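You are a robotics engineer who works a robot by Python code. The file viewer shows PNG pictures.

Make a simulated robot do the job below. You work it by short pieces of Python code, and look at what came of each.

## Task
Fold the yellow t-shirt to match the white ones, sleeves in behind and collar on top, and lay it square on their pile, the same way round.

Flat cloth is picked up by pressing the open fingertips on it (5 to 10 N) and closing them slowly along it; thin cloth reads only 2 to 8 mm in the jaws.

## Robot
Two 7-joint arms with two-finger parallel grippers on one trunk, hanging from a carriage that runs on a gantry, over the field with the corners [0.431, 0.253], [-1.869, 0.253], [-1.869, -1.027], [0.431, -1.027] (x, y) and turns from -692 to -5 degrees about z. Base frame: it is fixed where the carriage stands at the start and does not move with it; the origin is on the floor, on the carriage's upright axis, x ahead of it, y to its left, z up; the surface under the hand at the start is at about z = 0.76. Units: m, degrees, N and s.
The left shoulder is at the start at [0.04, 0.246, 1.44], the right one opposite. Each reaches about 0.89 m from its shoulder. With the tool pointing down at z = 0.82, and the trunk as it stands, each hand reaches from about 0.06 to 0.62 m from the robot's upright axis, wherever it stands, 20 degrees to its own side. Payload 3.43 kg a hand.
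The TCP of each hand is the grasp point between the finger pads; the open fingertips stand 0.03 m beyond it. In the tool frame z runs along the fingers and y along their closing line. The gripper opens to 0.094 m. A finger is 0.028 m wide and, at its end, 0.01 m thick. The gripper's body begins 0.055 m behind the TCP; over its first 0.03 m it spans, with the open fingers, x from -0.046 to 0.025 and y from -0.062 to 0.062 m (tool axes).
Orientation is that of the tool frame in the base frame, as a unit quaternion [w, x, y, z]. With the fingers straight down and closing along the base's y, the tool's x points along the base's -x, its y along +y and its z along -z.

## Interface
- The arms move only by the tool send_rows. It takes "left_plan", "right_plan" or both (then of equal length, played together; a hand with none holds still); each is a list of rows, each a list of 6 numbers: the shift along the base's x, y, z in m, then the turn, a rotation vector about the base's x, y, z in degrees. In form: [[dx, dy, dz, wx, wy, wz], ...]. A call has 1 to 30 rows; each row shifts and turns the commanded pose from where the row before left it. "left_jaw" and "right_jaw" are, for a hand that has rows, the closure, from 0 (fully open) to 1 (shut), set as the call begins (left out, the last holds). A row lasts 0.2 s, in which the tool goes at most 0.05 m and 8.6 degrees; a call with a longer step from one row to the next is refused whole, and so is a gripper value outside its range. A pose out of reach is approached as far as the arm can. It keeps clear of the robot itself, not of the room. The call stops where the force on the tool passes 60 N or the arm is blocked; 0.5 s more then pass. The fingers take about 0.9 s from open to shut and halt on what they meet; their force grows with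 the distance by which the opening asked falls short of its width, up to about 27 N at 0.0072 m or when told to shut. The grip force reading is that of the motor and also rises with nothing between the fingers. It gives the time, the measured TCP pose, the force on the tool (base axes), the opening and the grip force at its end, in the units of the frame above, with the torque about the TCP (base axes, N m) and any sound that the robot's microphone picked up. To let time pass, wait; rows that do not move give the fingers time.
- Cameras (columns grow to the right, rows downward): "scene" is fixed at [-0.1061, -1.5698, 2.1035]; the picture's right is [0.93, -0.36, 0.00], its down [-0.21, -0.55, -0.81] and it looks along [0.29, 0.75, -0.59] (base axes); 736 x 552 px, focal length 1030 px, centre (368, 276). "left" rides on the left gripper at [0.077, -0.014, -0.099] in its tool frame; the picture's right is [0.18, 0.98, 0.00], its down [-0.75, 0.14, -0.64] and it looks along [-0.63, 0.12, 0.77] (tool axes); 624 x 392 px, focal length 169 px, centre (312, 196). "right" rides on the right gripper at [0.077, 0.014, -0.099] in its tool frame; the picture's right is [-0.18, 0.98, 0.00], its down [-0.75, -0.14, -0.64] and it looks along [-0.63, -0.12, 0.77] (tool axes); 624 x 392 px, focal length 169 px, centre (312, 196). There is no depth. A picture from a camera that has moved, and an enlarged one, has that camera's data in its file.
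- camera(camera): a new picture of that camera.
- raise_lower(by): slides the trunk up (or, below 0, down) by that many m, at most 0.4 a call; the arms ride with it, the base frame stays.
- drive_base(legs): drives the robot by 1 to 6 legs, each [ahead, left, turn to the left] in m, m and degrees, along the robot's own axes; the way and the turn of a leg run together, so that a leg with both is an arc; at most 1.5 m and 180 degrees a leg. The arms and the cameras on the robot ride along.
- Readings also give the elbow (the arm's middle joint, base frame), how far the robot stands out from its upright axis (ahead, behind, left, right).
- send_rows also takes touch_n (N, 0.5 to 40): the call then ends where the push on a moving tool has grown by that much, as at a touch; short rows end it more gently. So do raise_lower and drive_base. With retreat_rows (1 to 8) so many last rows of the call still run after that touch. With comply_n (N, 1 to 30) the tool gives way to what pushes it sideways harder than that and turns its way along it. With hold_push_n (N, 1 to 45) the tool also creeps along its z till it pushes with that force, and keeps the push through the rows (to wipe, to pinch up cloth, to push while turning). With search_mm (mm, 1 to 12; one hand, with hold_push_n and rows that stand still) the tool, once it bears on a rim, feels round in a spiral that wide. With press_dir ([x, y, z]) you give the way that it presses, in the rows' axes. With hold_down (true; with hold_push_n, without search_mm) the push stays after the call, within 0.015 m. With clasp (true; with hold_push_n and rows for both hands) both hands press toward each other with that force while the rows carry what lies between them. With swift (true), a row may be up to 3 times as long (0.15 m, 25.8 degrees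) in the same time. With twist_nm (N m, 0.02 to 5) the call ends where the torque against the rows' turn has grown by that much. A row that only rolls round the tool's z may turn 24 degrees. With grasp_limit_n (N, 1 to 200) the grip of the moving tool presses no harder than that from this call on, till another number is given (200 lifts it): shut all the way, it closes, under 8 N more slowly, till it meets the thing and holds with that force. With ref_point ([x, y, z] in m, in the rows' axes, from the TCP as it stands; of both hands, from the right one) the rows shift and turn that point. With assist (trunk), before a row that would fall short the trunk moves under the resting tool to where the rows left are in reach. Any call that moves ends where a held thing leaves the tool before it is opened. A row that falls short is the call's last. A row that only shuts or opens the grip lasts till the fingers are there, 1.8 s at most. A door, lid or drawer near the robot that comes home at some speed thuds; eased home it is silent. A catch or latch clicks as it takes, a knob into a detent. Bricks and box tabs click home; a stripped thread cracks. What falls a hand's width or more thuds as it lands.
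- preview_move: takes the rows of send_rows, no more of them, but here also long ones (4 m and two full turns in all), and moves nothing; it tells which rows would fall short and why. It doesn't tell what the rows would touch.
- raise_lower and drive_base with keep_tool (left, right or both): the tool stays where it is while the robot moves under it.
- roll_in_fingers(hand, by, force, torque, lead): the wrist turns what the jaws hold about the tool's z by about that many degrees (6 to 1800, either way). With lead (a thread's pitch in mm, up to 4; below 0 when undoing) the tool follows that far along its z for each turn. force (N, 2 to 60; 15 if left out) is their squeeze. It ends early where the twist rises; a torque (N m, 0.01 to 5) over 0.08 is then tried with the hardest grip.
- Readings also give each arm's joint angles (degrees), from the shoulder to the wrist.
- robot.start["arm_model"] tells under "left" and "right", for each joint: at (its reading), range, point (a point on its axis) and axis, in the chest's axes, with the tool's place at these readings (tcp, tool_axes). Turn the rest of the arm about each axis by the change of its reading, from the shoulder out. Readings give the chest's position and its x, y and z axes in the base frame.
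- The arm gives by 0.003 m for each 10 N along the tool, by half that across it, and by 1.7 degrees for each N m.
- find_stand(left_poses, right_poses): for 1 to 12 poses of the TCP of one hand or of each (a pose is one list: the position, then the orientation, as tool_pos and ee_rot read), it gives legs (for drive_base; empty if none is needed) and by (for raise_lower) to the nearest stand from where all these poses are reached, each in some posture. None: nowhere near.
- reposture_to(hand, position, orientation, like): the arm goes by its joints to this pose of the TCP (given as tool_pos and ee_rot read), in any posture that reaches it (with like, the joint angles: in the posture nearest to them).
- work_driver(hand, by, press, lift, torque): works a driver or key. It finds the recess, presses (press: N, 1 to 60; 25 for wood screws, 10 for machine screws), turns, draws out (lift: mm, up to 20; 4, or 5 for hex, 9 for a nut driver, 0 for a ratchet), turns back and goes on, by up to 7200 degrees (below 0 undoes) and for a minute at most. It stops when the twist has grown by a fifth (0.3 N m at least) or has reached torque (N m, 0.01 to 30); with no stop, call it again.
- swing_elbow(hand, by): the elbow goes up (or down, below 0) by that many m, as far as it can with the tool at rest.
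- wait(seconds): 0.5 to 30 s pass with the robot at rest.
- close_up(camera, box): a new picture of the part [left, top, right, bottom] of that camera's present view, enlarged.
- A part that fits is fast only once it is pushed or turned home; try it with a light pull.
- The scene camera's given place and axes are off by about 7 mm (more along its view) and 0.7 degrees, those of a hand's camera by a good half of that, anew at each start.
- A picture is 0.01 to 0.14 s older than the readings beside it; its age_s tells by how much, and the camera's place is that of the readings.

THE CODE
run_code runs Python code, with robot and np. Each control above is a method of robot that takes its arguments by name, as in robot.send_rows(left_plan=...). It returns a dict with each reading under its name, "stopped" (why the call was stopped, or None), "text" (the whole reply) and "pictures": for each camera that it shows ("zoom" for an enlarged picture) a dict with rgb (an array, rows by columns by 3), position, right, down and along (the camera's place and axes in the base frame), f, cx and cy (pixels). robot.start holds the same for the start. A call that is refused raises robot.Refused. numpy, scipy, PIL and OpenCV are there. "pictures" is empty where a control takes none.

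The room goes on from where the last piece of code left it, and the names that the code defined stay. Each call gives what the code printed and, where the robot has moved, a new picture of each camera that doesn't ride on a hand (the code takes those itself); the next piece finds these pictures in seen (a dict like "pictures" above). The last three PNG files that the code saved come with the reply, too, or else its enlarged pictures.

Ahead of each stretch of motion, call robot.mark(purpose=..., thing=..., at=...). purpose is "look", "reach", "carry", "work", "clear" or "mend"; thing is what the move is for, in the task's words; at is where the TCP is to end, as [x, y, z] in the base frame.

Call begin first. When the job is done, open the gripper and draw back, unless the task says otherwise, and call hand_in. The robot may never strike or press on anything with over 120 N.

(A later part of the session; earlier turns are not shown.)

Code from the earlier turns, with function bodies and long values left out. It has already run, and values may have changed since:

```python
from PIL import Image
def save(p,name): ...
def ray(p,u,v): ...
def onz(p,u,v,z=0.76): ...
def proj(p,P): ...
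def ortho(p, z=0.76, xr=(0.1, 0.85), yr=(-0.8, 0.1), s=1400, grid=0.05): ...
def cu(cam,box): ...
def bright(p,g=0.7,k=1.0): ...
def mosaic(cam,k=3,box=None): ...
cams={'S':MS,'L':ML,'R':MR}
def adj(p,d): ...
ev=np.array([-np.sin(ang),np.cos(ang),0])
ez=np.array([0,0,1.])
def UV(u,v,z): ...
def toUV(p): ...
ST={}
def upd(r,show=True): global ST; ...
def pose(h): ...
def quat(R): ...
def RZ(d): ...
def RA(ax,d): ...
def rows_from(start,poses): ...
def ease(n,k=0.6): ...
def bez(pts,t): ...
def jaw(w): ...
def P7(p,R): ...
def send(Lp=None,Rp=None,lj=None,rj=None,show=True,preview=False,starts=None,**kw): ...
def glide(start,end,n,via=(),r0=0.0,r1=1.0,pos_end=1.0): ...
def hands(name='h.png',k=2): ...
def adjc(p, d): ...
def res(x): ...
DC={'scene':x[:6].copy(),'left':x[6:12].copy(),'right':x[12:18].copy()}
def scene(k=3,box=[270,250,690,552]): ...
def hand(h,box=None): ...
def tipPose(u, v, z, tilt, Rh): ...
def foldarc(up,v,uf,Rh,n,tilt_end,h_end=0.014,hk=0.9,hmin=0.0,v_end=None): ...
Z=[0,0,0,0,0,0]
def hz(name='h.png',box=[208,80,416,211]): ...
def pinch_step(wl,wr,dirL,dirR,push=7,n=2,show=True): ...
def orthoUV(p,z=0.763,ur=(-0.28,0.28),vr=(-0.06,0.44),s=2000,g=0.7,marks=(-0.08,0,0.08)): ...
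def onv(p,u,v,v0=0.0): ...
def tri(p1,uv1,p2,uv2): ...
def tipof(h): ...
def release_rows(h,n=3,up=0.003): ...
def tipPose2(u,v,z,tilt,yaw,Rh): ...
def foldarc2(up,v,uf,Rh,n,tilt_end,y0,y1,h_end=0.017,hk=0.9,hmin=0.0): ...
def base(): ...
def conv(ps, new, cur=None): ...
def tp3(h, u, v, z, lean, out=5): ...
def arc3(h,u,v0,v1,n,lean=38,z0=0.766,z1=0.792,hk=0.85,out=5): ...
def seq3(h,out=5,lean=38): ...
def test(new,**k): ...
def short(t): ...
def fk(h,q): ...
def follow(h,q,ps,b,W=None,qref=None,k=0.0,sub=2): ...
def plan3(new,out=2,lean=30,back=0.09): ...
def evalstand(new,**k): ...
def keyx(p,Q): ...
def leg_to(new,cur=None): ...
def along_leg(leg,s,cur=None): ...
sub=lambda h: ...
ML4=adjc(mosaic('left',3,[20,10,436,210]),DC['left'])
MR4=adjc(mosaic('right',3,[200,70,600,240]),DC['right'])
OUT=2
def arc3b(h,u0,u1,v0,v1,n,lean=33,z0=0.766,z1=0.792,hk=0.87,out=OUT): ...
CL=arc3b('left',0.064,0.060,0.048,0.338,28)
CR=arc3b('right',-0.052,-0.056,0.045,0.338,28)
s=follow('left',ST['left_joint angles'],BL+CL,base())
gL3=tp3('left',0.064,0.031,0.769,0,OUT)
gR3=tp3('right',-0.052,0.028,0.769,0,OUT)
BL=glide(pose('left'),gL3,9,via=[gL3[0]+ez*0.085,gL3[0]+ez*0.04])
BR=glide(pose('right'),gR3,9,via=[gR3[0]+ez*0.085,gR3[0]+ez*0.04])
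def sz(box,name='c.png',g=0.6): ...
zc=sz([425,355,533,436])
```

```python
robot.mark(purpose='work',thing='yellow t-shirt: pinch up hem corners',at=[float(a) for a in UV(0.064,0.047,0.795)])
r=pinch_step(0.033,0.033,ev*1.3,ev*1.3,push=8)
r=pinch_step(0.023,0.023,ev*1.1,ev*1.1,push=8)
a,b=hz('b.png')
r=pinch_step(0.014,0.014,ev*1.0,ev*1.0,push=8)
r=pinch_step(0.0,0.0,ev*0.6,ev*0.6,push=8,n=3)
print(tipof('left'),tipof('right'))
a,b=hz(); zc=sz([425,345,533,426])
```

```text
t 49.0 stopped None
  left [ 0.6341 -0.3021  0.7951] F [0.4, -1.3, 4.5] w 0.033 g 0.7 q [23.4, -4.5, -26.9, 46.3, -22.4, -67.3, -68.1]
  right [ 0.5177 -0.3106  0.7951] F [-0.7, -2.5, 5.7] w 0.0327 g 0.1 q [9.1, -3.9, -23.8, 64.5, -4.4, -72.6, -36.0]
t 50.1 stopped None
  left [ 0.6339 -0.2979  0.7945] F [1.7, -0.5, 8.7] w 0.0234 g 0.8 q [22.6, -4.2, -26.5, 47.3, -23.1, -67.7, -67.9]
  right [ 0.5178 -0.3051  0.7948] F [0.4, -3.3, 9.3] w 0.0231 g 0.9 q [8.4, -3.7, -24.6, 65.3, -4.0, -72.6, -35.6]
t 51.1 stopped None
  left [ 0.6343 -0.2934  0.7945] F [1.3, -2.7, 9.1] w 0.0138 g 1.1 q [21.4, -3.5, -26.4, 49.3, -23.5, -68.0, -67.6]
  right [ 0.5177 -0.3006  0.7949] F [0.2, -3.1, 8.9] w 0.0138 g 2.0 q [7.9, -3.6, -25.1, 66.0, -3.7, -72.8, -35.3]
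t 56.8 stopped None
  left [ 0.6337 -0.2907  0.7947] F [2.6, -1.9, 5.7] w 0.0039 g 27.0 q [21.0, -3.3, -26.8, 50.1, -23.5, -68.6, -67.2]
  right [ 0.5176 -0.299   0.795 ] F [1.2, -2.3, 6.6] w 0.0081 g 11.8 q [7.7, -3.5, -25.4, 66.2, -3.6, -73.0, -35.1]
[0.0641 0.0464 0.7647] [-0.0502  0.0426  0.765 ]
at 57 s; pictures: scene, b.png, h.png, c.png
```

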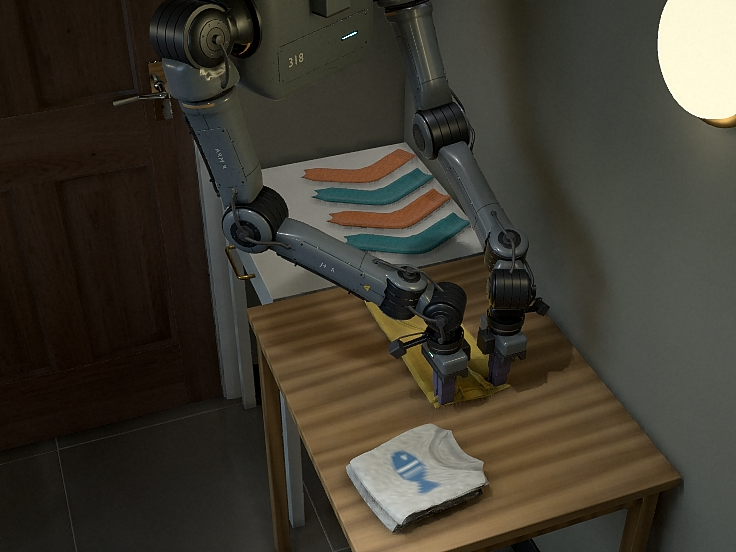

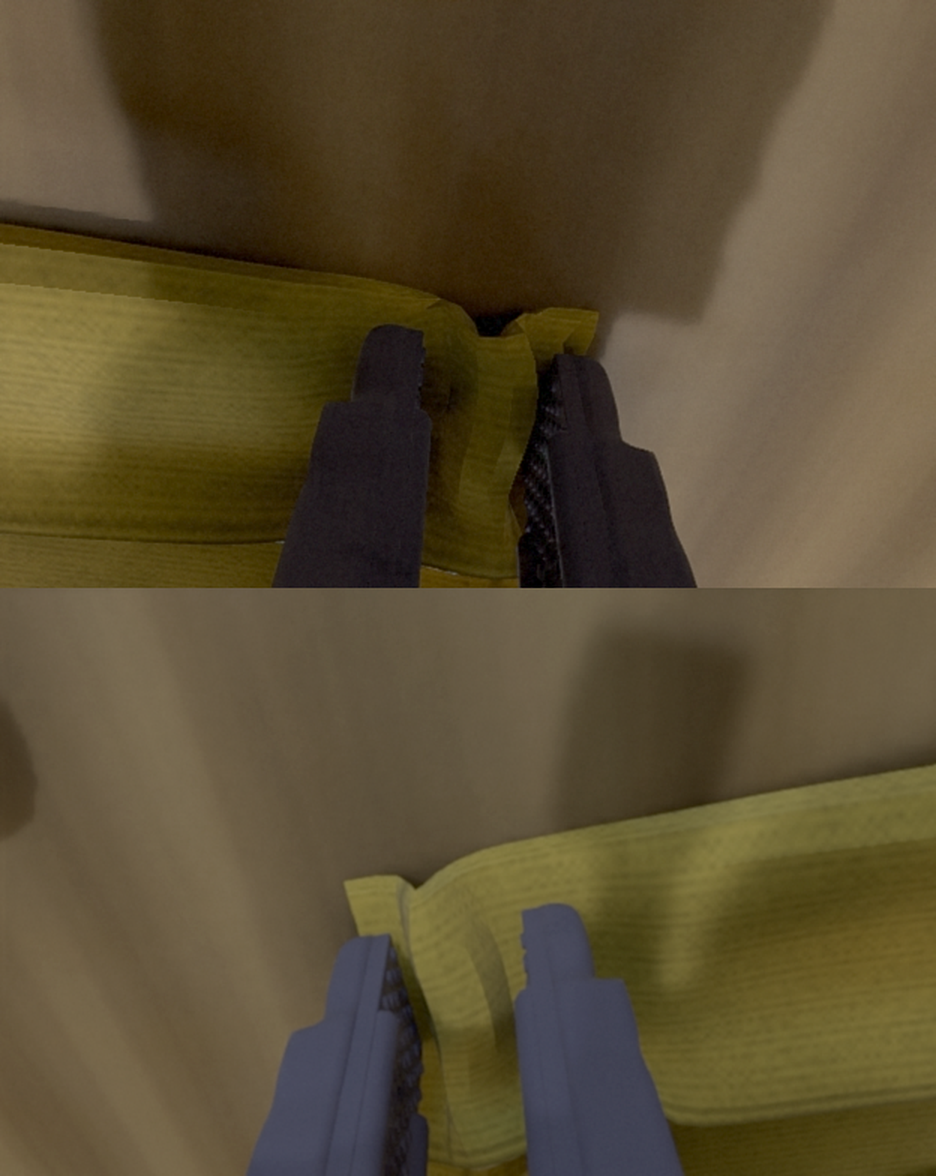

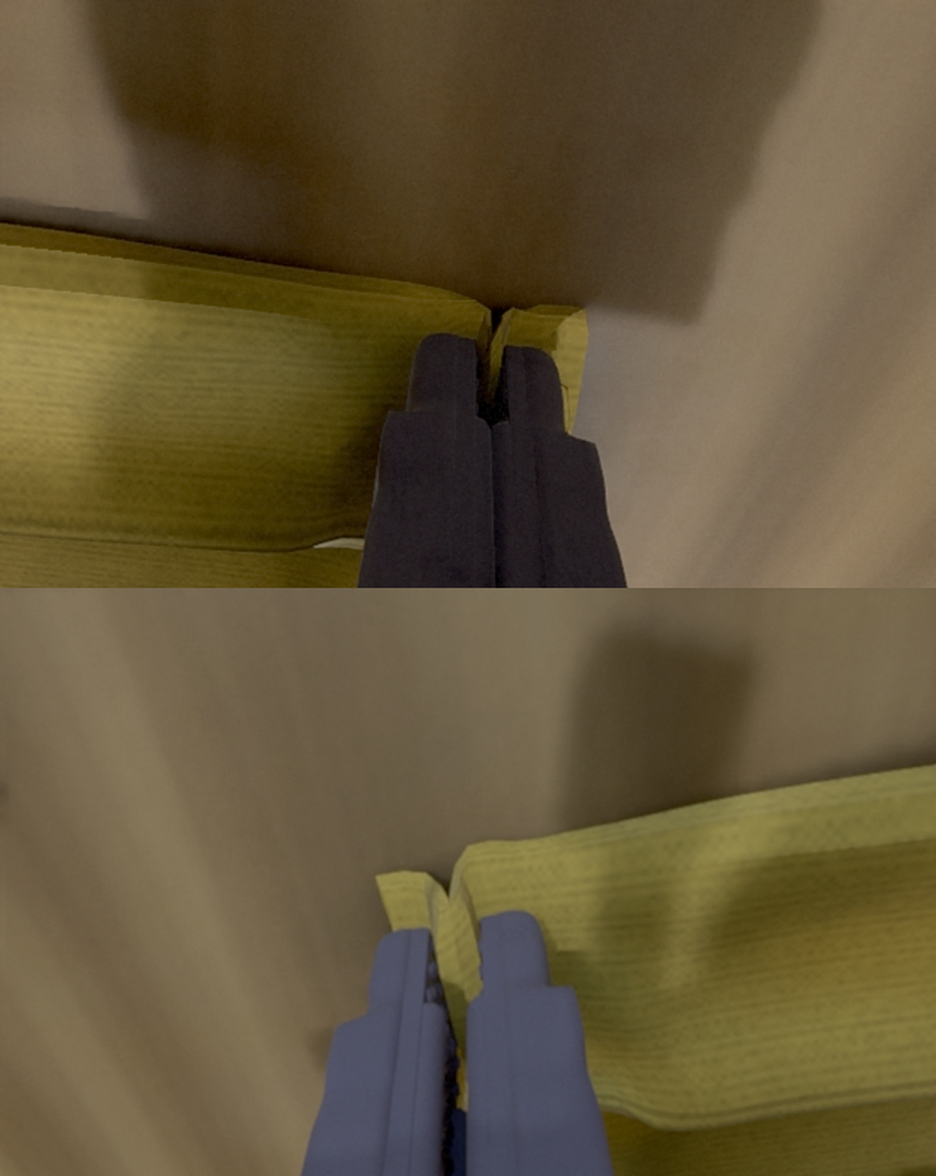

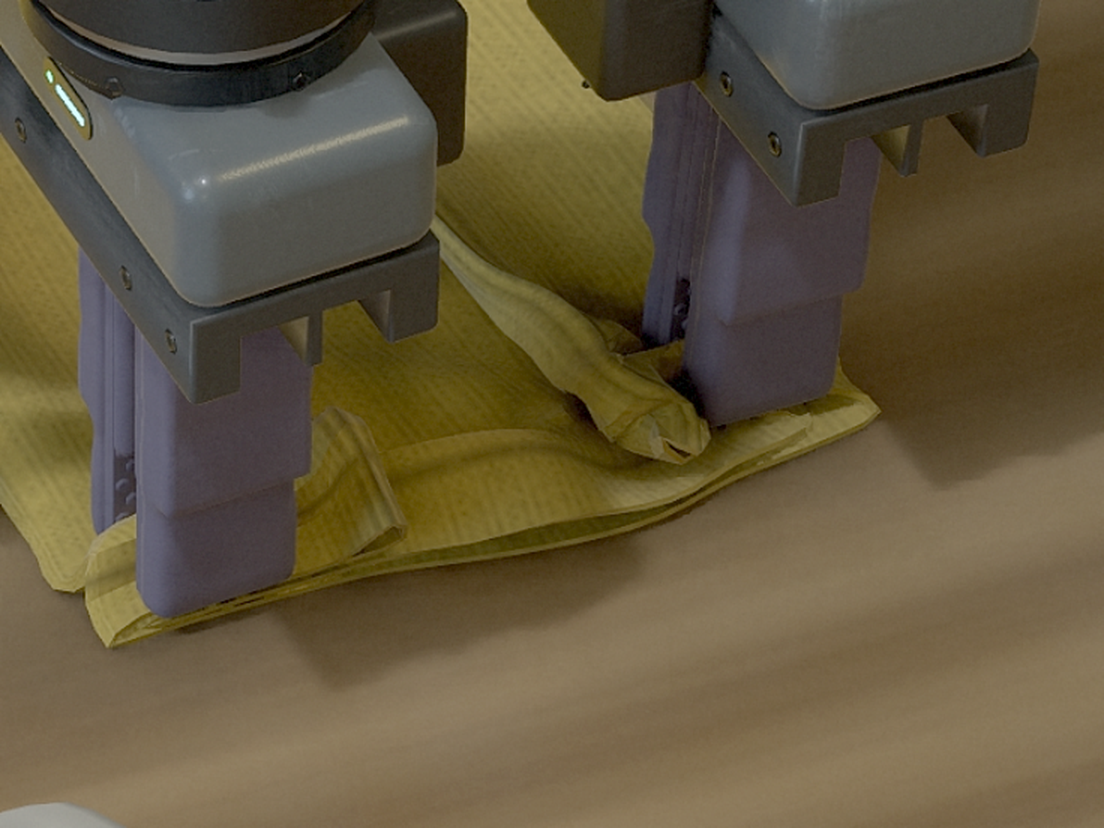

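```python
CL=arc3b('left',0.0641,0.061,0.0464,0.339,28); CR=arc3b('right',-0.0505,-0.055,0.0426,0.339,28)
robot.mark(purpose='work',thing='yellow t-shirt: fold hem up to the shoulders',at=[float(a) for a in CL[-1][0]])
r=send(CL[:12],CR[:12])
a,b=hz(box=[156,40,468,236]); zc=sz([385,265,565,400])
```

```text
t 59.8 stopped None
  left [ 0.6278 -0.1712  0.9245] F [1.0, -0.7, -1.1] w 0.0039 g 27.1 q [-11.1, 1.0, -12.0, 107.5, -40.2, -84.3, -63.7]
  right [ 0.5093 -0.1778  0.9253] F [2.2, 0.8, -1.6] w 0.0075 g 9.5 q [5.0, 14.4, -59.4, 105.1, 7.0, -92.3, -11.7]
at 60 s; pictures: scene, h.png, c.png
```

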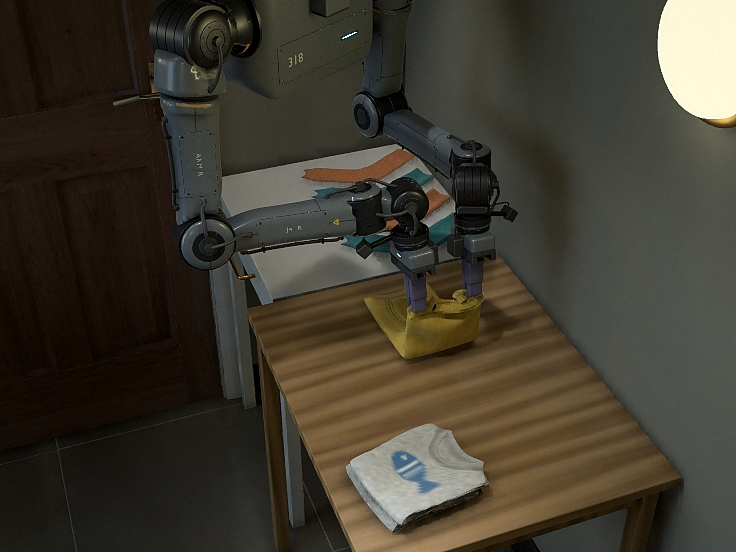

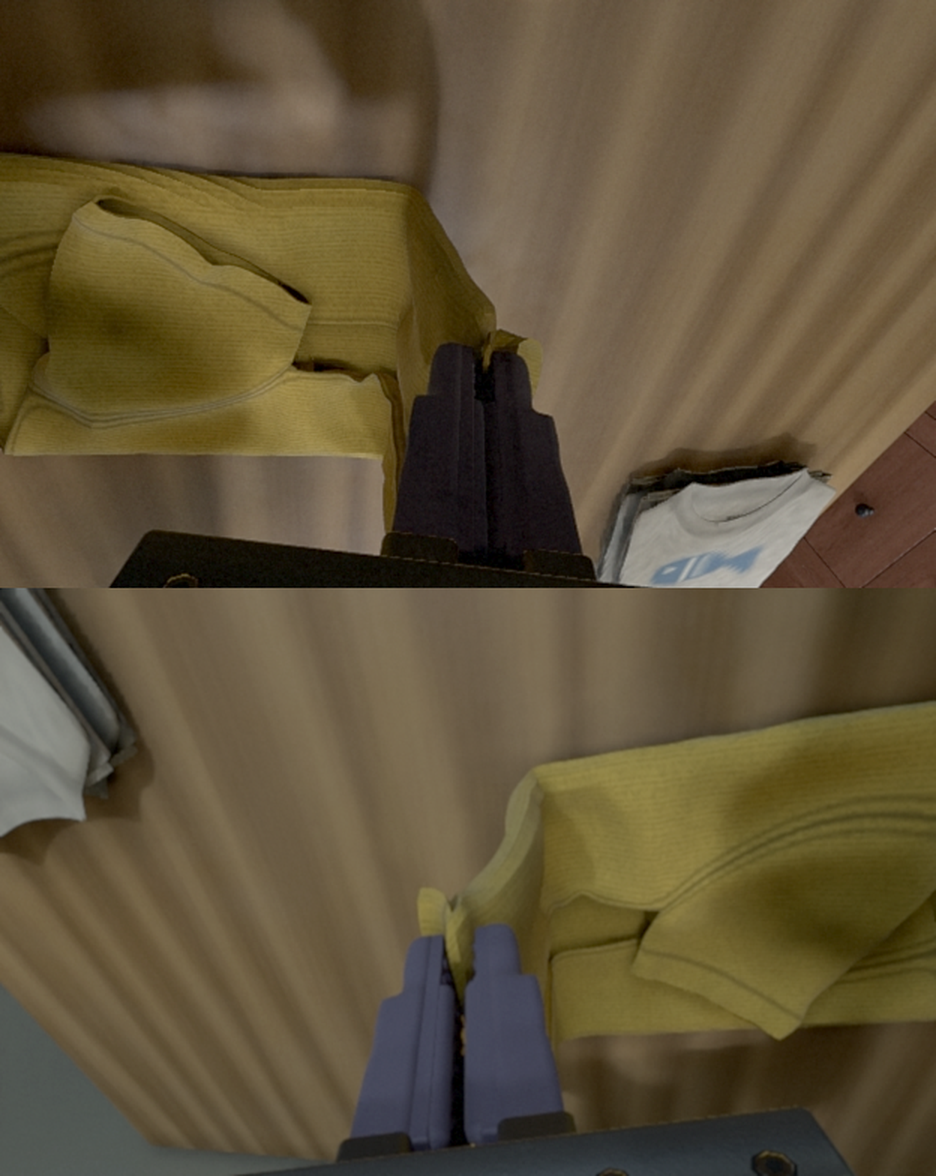

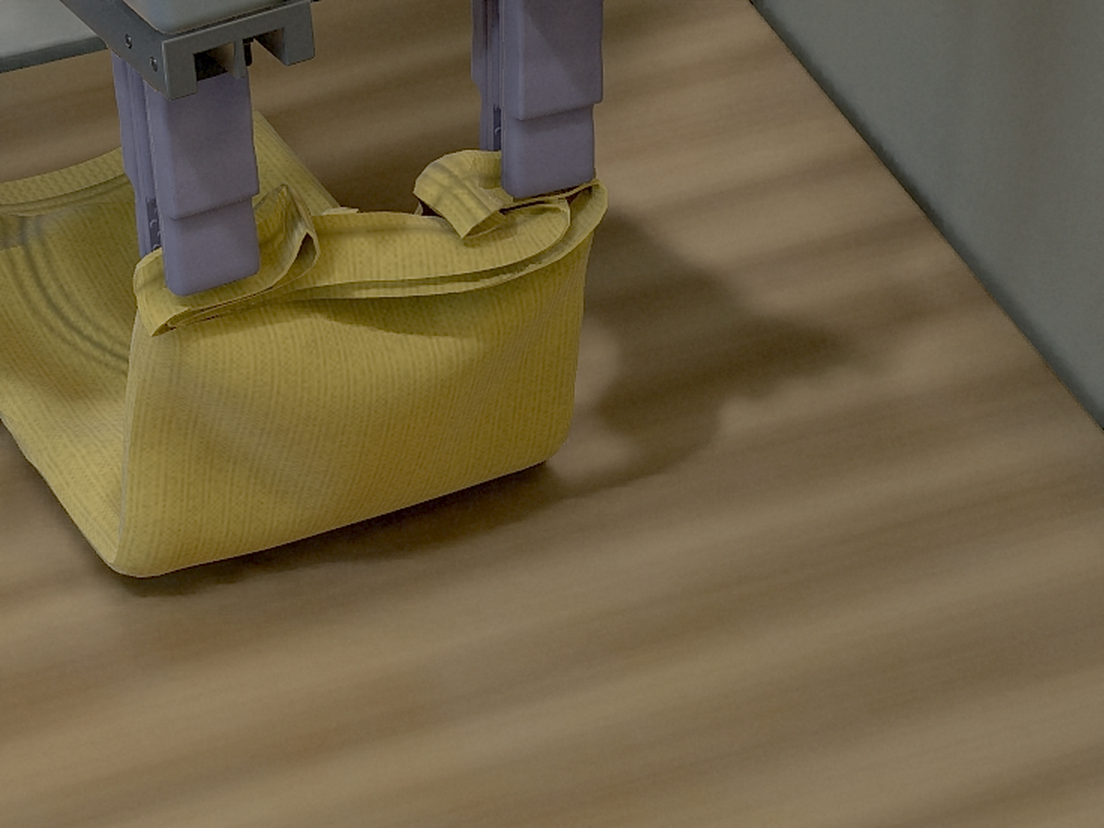

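```python
r=send(CL[12:],CR[12:]); print(r['left_elbow'],tipof('left'),tipof('right'))
a,b=hands(); S=scene(); orthoUV(S,0.775,ur=(-0.2,0.2),vr=(0.1,0.44),s=2500).save('a.png'); zc=sz([345,255,505,375])
```

```text
t 63.7 stopped None
  left [0.6186 0.0183 0.817 ] F [2.4, -1.5, 1.9] w 0.0039 g 26.9 q [-38.0, 34.1, -31.7, 106.7, 6.7, -25.4, -74.8]
  right [0.5    0.013  0.8174] F [2.2, -0.8, -0.2] w 0.0069 g 8.7 q [22.9, -3.9, -120.9, 76.8, 12.6, -94.4, 40.7]
[0.687, 0.403, 1.195] [0.0611 0.3395 0.7919] [-0.0555  0.339   0.7922]
at 64 s; pictures: scene, h.png, a.png, c.png
```

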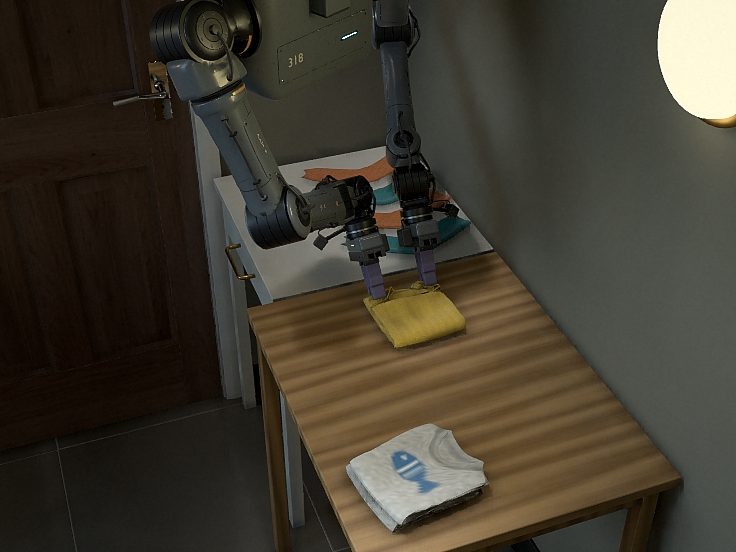

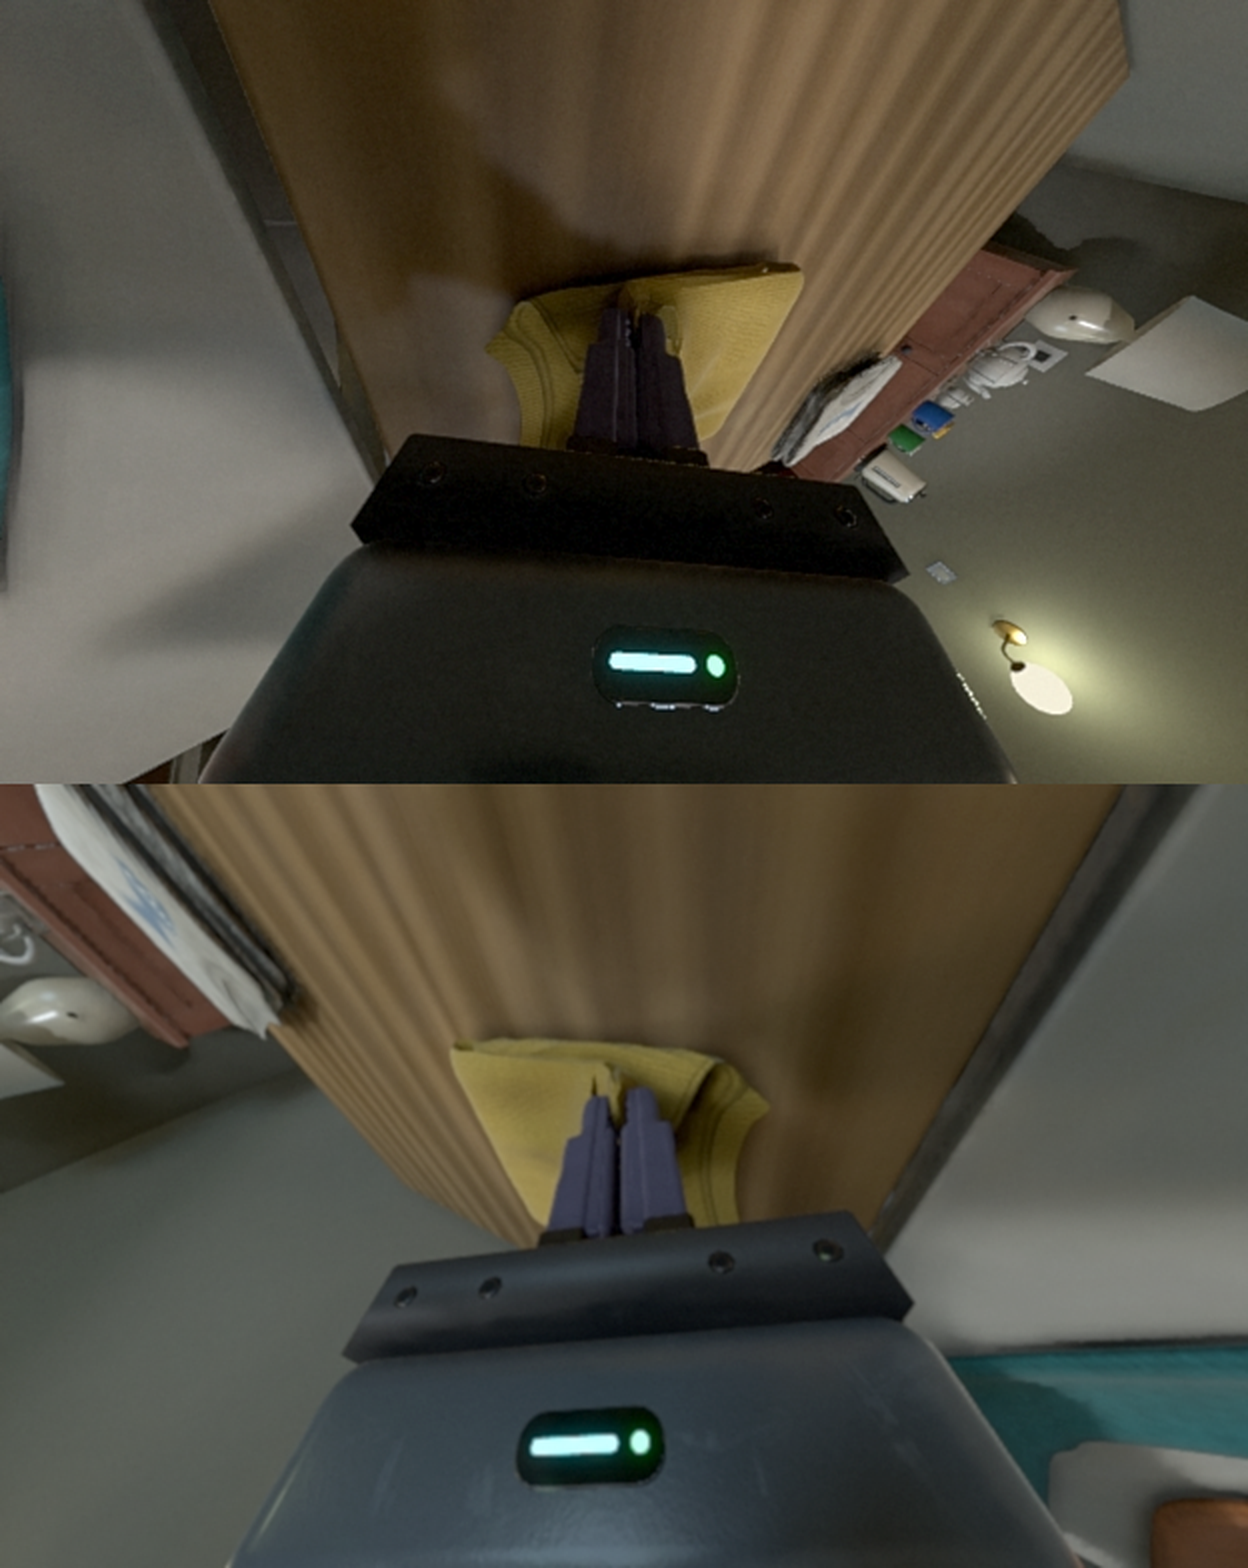

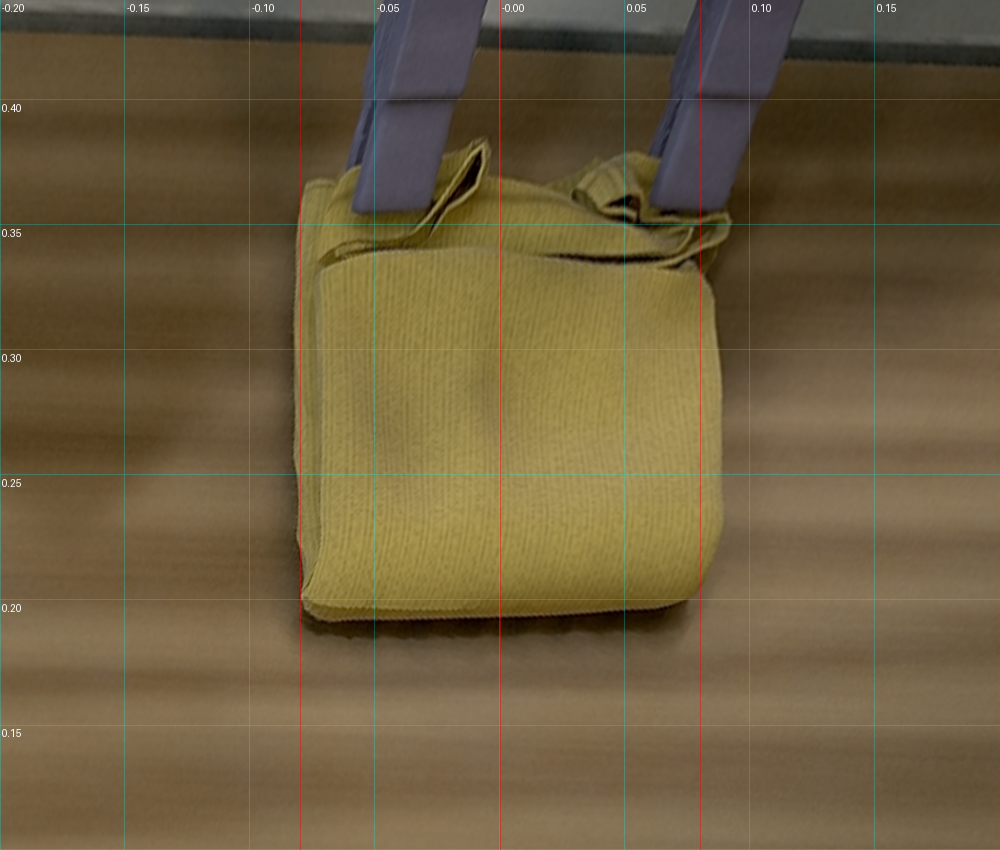

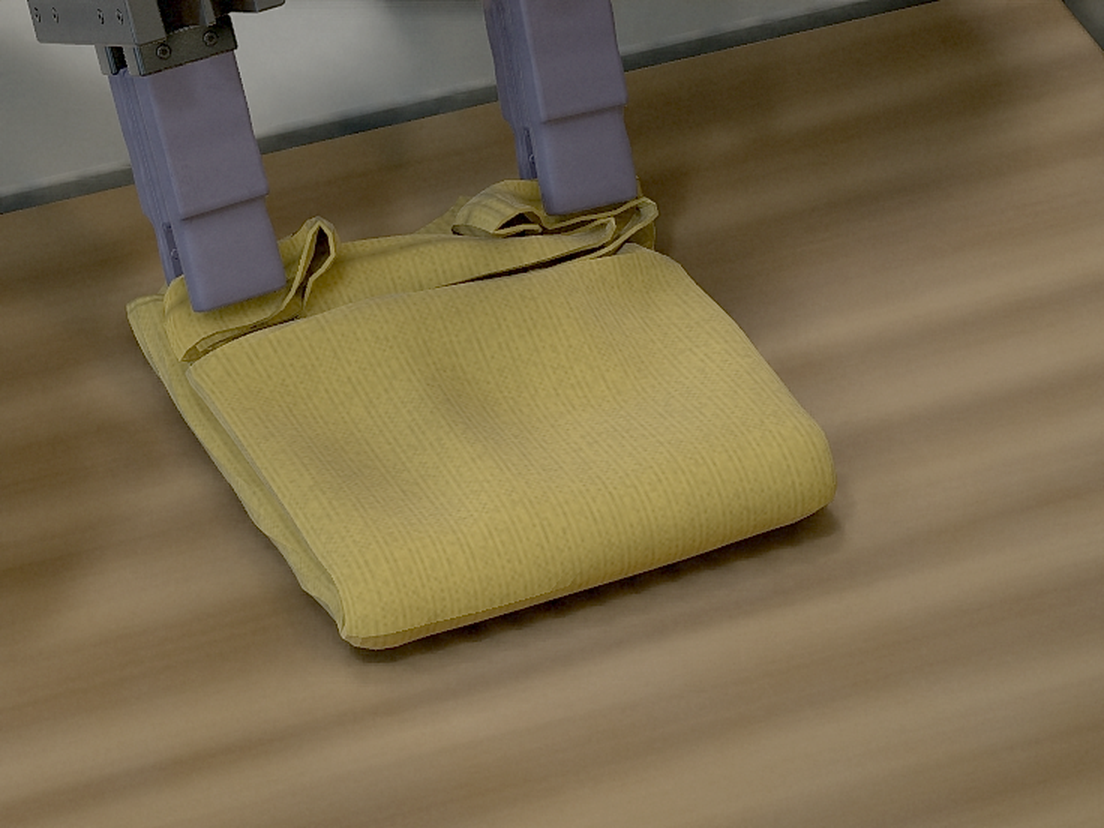

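```python
fin={h:[(pose(h)[0]+ev*0.010*t-ez*0.002*t,pose(h)[1]) for t in (0.5,1)] for h in('left','right')}
rel={h:[(fin[h][-1][0]+ez*0.004*t,fin[h][-1][1]) for t in (0.33,0.67,1)] for h in fin}
hov={'left':tp3('left',0.058,0.21,0.83,-12,OUT),'right':tp3('right',-0.056,0.21,0.83,-12,OUT)}
D={h:glide(rel[h][-1],hov[h],14,via=[rel[h][-1][0]+ev*0.035+ez*0.06,hov[h][0]+ev*0.08+ez*0.04],r0=0.08) for h in fin}
dn={'left':tp3('left',0.058,0.21,0.766,-14,OUT),'right':tp3('right',-0.056,0.21,0.766,-14,OUT)}
r=send(fin['left']+rel['left']+D['left']+[dn['left']],fin['right']+rel['right']+D['right']+[dn['right']],preview=True)
s=follow('left',ST['left_joint angles'],fin['left']+rel['left']+D['left']+[dn['left']],base()); print(max(b[3][0] for _,b in s),np.round(s[-1][0]))
```

```text
every row is in reach
0.700713394952116 [  2.   1. -17.  73. -39. -88. -59.]
at 64 s; pictures: scene
```

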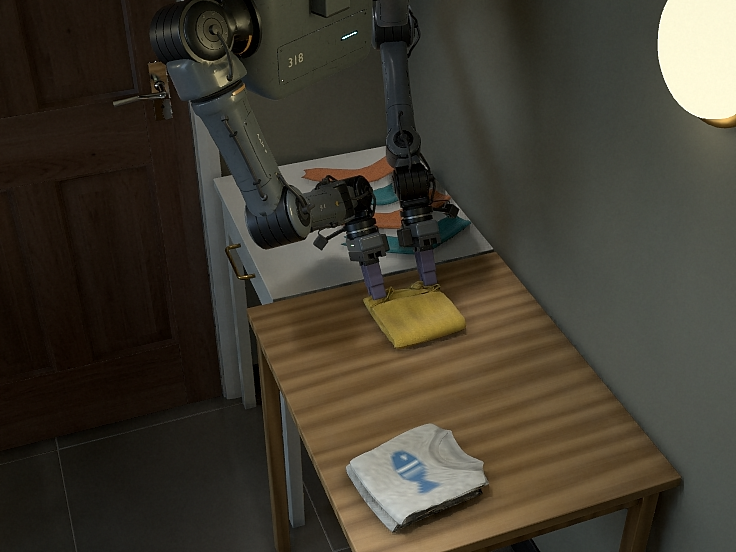

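```python
r=send(fin['left'],fin['right'])
robot.mark(purpose='clear',thing='yellow t-shirt, hem',at=[float(a) for a in rel['left'][-1][0]])
r=send(rel['left'],rel['right'],lj=jaw(0.028),rj=jaw(0.028))
zc=sz([345,255,505,375],'b.png')
robot.mark(purpose='reach',thing='yellow t-shirt, folded edge',at=[float(a) for a in hov['left'][0]])
r=send(D['left'],D['right'],lj=jaw(0.042),rj=jaw(0.042))
a,b=hz(box=[104,30,520,250]); zc=sz([345,255,505,375])
```

```text
t 64.6 stopped None
  left [0.6179 0.028  0.8151] F [2.3, -1.6, 0.5] w 0.0039 g 26.5 q [-39.1, 34.6, -31.7, 106.6, 7.3, -24.2, -74.9]
  right [0.5    0.0229 0.8155] F [0.9, -2.5, -1.0] w 0.0069 g 9.1 q [22.0, -5.0, -121.6, 75.5, 12.7, -94.5, 41.2]
t 65.4 stopped None
  left [0.6189 0.0282 0.8185] F [1.8, 0.1, -0.2] w 0.0279 g 0.0 q [-39.4, 35.0, -31.6, 107.3, 7.3, -24.5, -74.8]
  right [0.5001 0.0234 0.819 ] F [2.1, 1.0, -2.9] w 0.0279 g 0.1 q [22.3, -4.8, -121.5, 76.3, 12.7, -95.1, 41.2]
t 69.3 stopped None
  left [ 0.6209 -0.1336  0.8595] F [1.0, 1.2, 0.8] w 0.0417 g 0.0 q [-4.9, -4.0, -10.8, 89.2, -40.6, -99.6, -63.7]
  right [ 0.5047 -0.1393  0.8597] F [1.1, 1.7, 1.5] w 0.042 g 0.0 q [-11.3, -6.1, -26.9, 92.1, -13.8, -90.3, -24.5]
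at 69 s; pictures: scene, b.png, h.png, c.png
```

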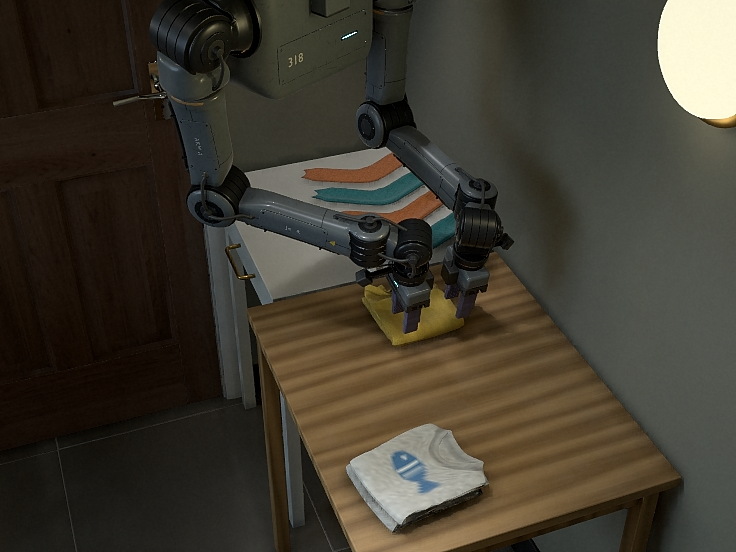

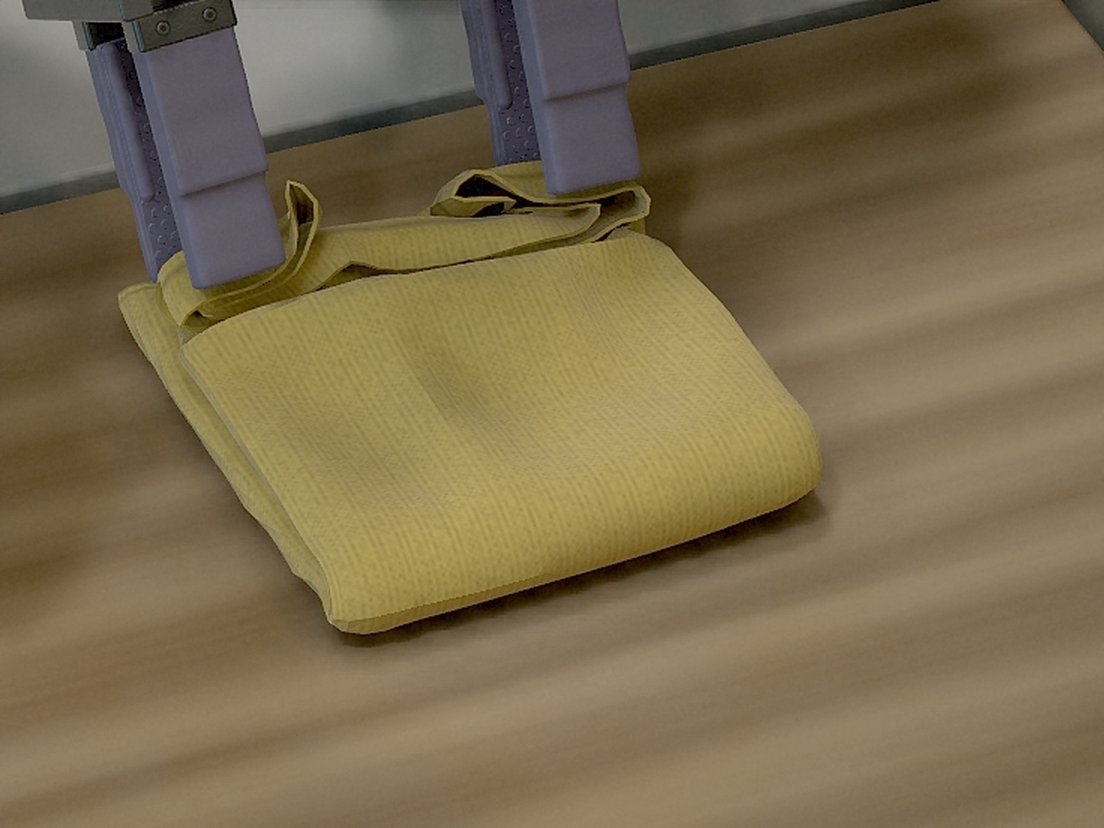

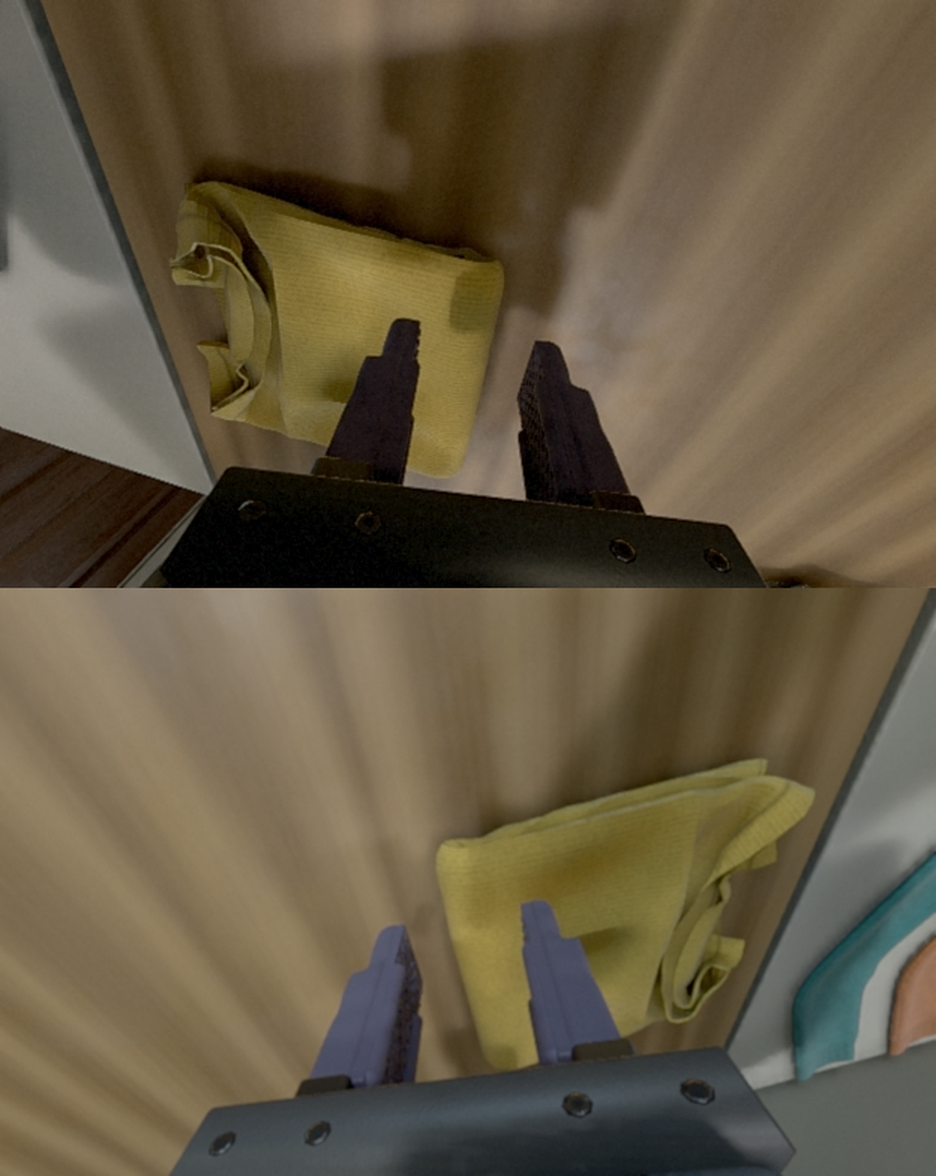

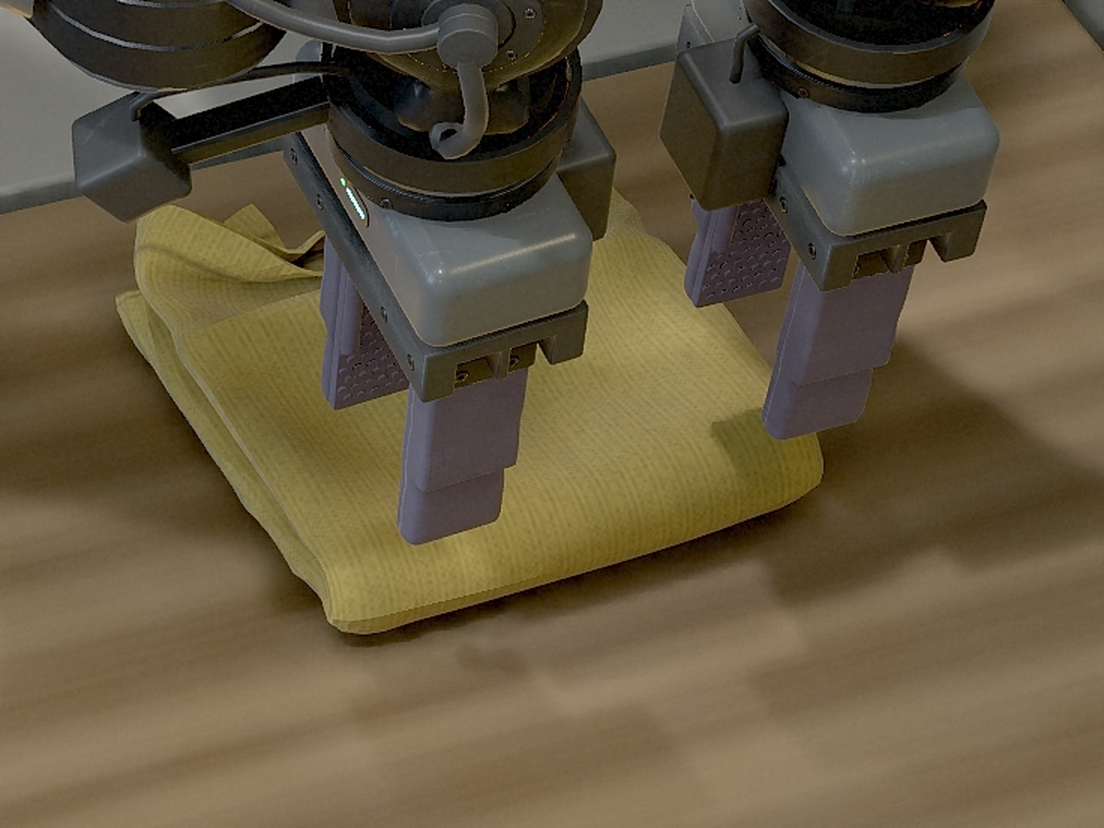

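```python
ML5=adjc(mosaic('left',6,[170,70,350,220]),DC['left']); MR5=adjc(mosaic('right',6,[280,80,480,220]),DC['right'])
bright(ML5,0.6).save('a.png'); bright(MR5,0.8).save('b.png')
```

```text
at 69 s; pictures: a.png, b.png
```

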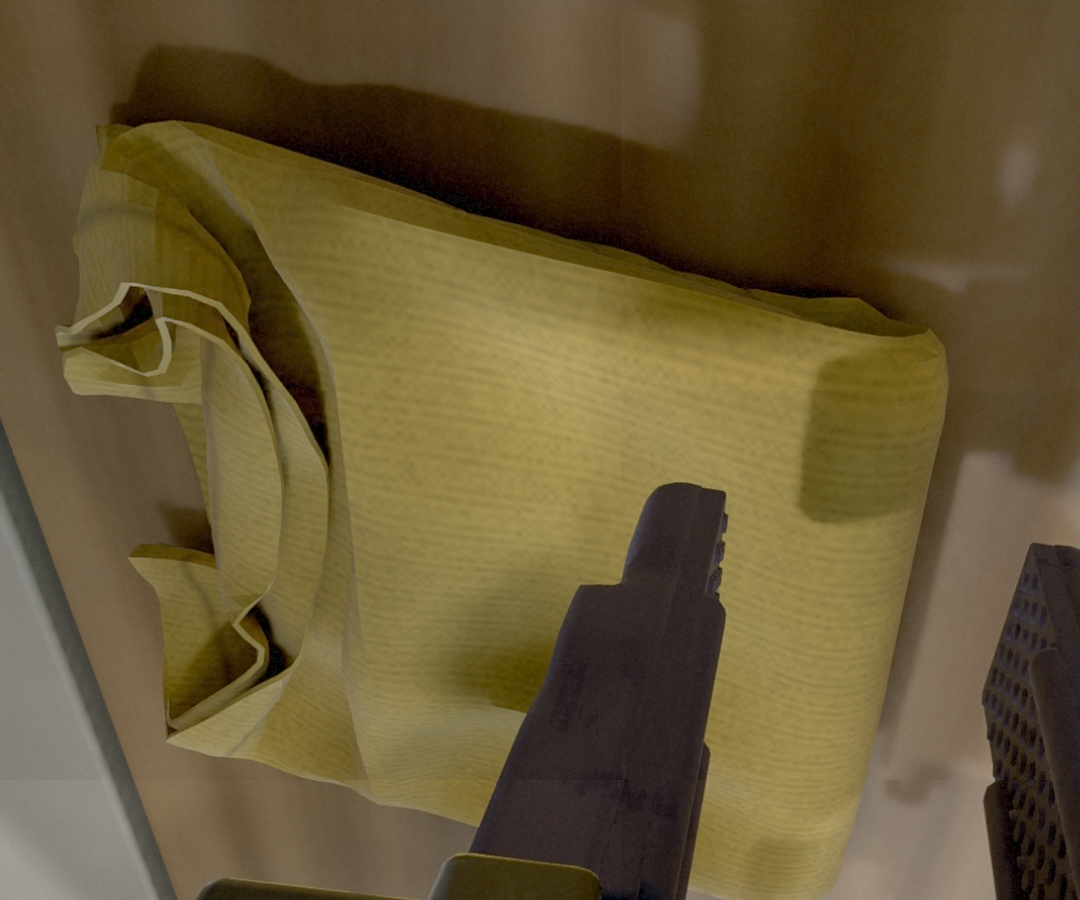

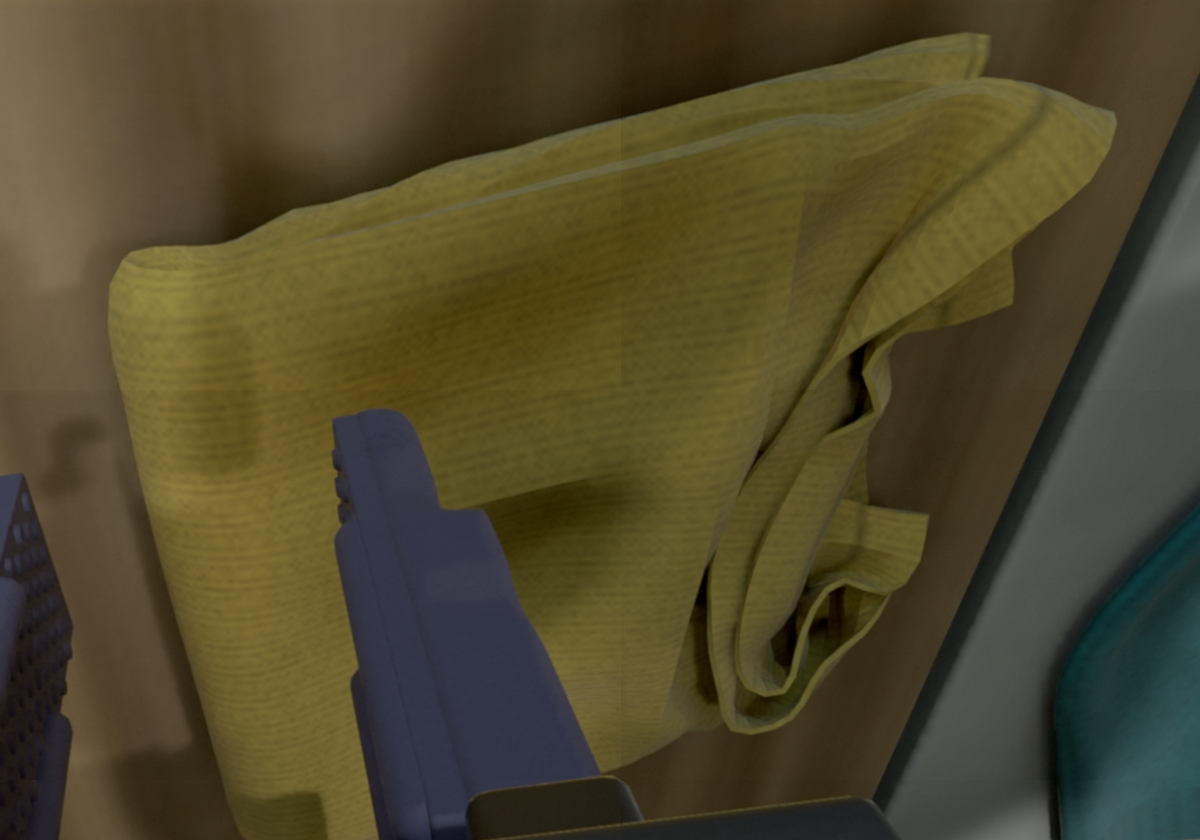

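```python
print(toUV(ML5['position']),toUV(MR5['position']))
for uv in[(930,328),(947,380),(925,500),(890,680),(850,850)]: print('L',toUV(onz(ML5,*uv,0.773)))
for uv in[(130,252),(108,320),(135,450),(185,650),(235,825)]: print('R',toUV(onz(MR5,*uv,0.773)))
print('corner far',tri(ML5,(930,330),zc,(822/1.5,470/1.5)),'near',tri(MR5,(128,255),zc,(328/1.5,615/1.5)))
print('hem corner',tri(ML5,(168,738),MR5,(1115,125)),tri(ML5,(58,330),MR5,(890,594)))
print('shoulders',toUV(onz(ML5,97,127,0.768)),toUV(onz(MR5,990,36,0.769)))
Sp=scene(6,[335,410,505,540]); bright(Sp,0.8).save('a.png')
Rp=adjc(mosaic('right',3,[0,0,260,260]),DC['right']); bright(Rp,0.8).save('b.png')
bright(adjc(MR4,np.zeros(6)),0.8)
MRold=adjc(cams['R'],DC['right']); MLold=adjc(cams['L2'],DC['left'])
```

```text
[0.14   0.1969 0.9553] [-0.1374  0.1969  0.9573]
L [0.0798 0.2137 0.773 ]
L [0.0718 0.2086 0.773 ]
L [0.0481 0.2074 0.773 ]
L [0.0036 0.2054 0.773 ]
L [-0.0531  0.2046  0.773 ]
R [-0.0783  0.2137  0.773 ]
R [-0.0678  0.2071  0.773 ]
R [-0.0414  0.2063  0.773 ]
R [0.0114 0.2065 0.773 ]
R [0.076  0.2084 0.773 ]
corner far (array([0.0802, 0.2135, 0.7758]), np.float64(0.0004782356432212481)) near (array([-0.0782,  0.2133,  0.7729]), np.float64(0.0006436202059172149))
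hem corner (array([-0.0634,  0.3853,  0.7938]), np.float64(0.0016687064904408935)) (array([0.0426, 0.38  , 0.7883]), np.float64(0.0004906845486166921))
shoulders [0.0752 0.3778 0.768 ] [-0.075   0.3797  0.769 ]
at 69 s; pictures: a.png, b.png
```

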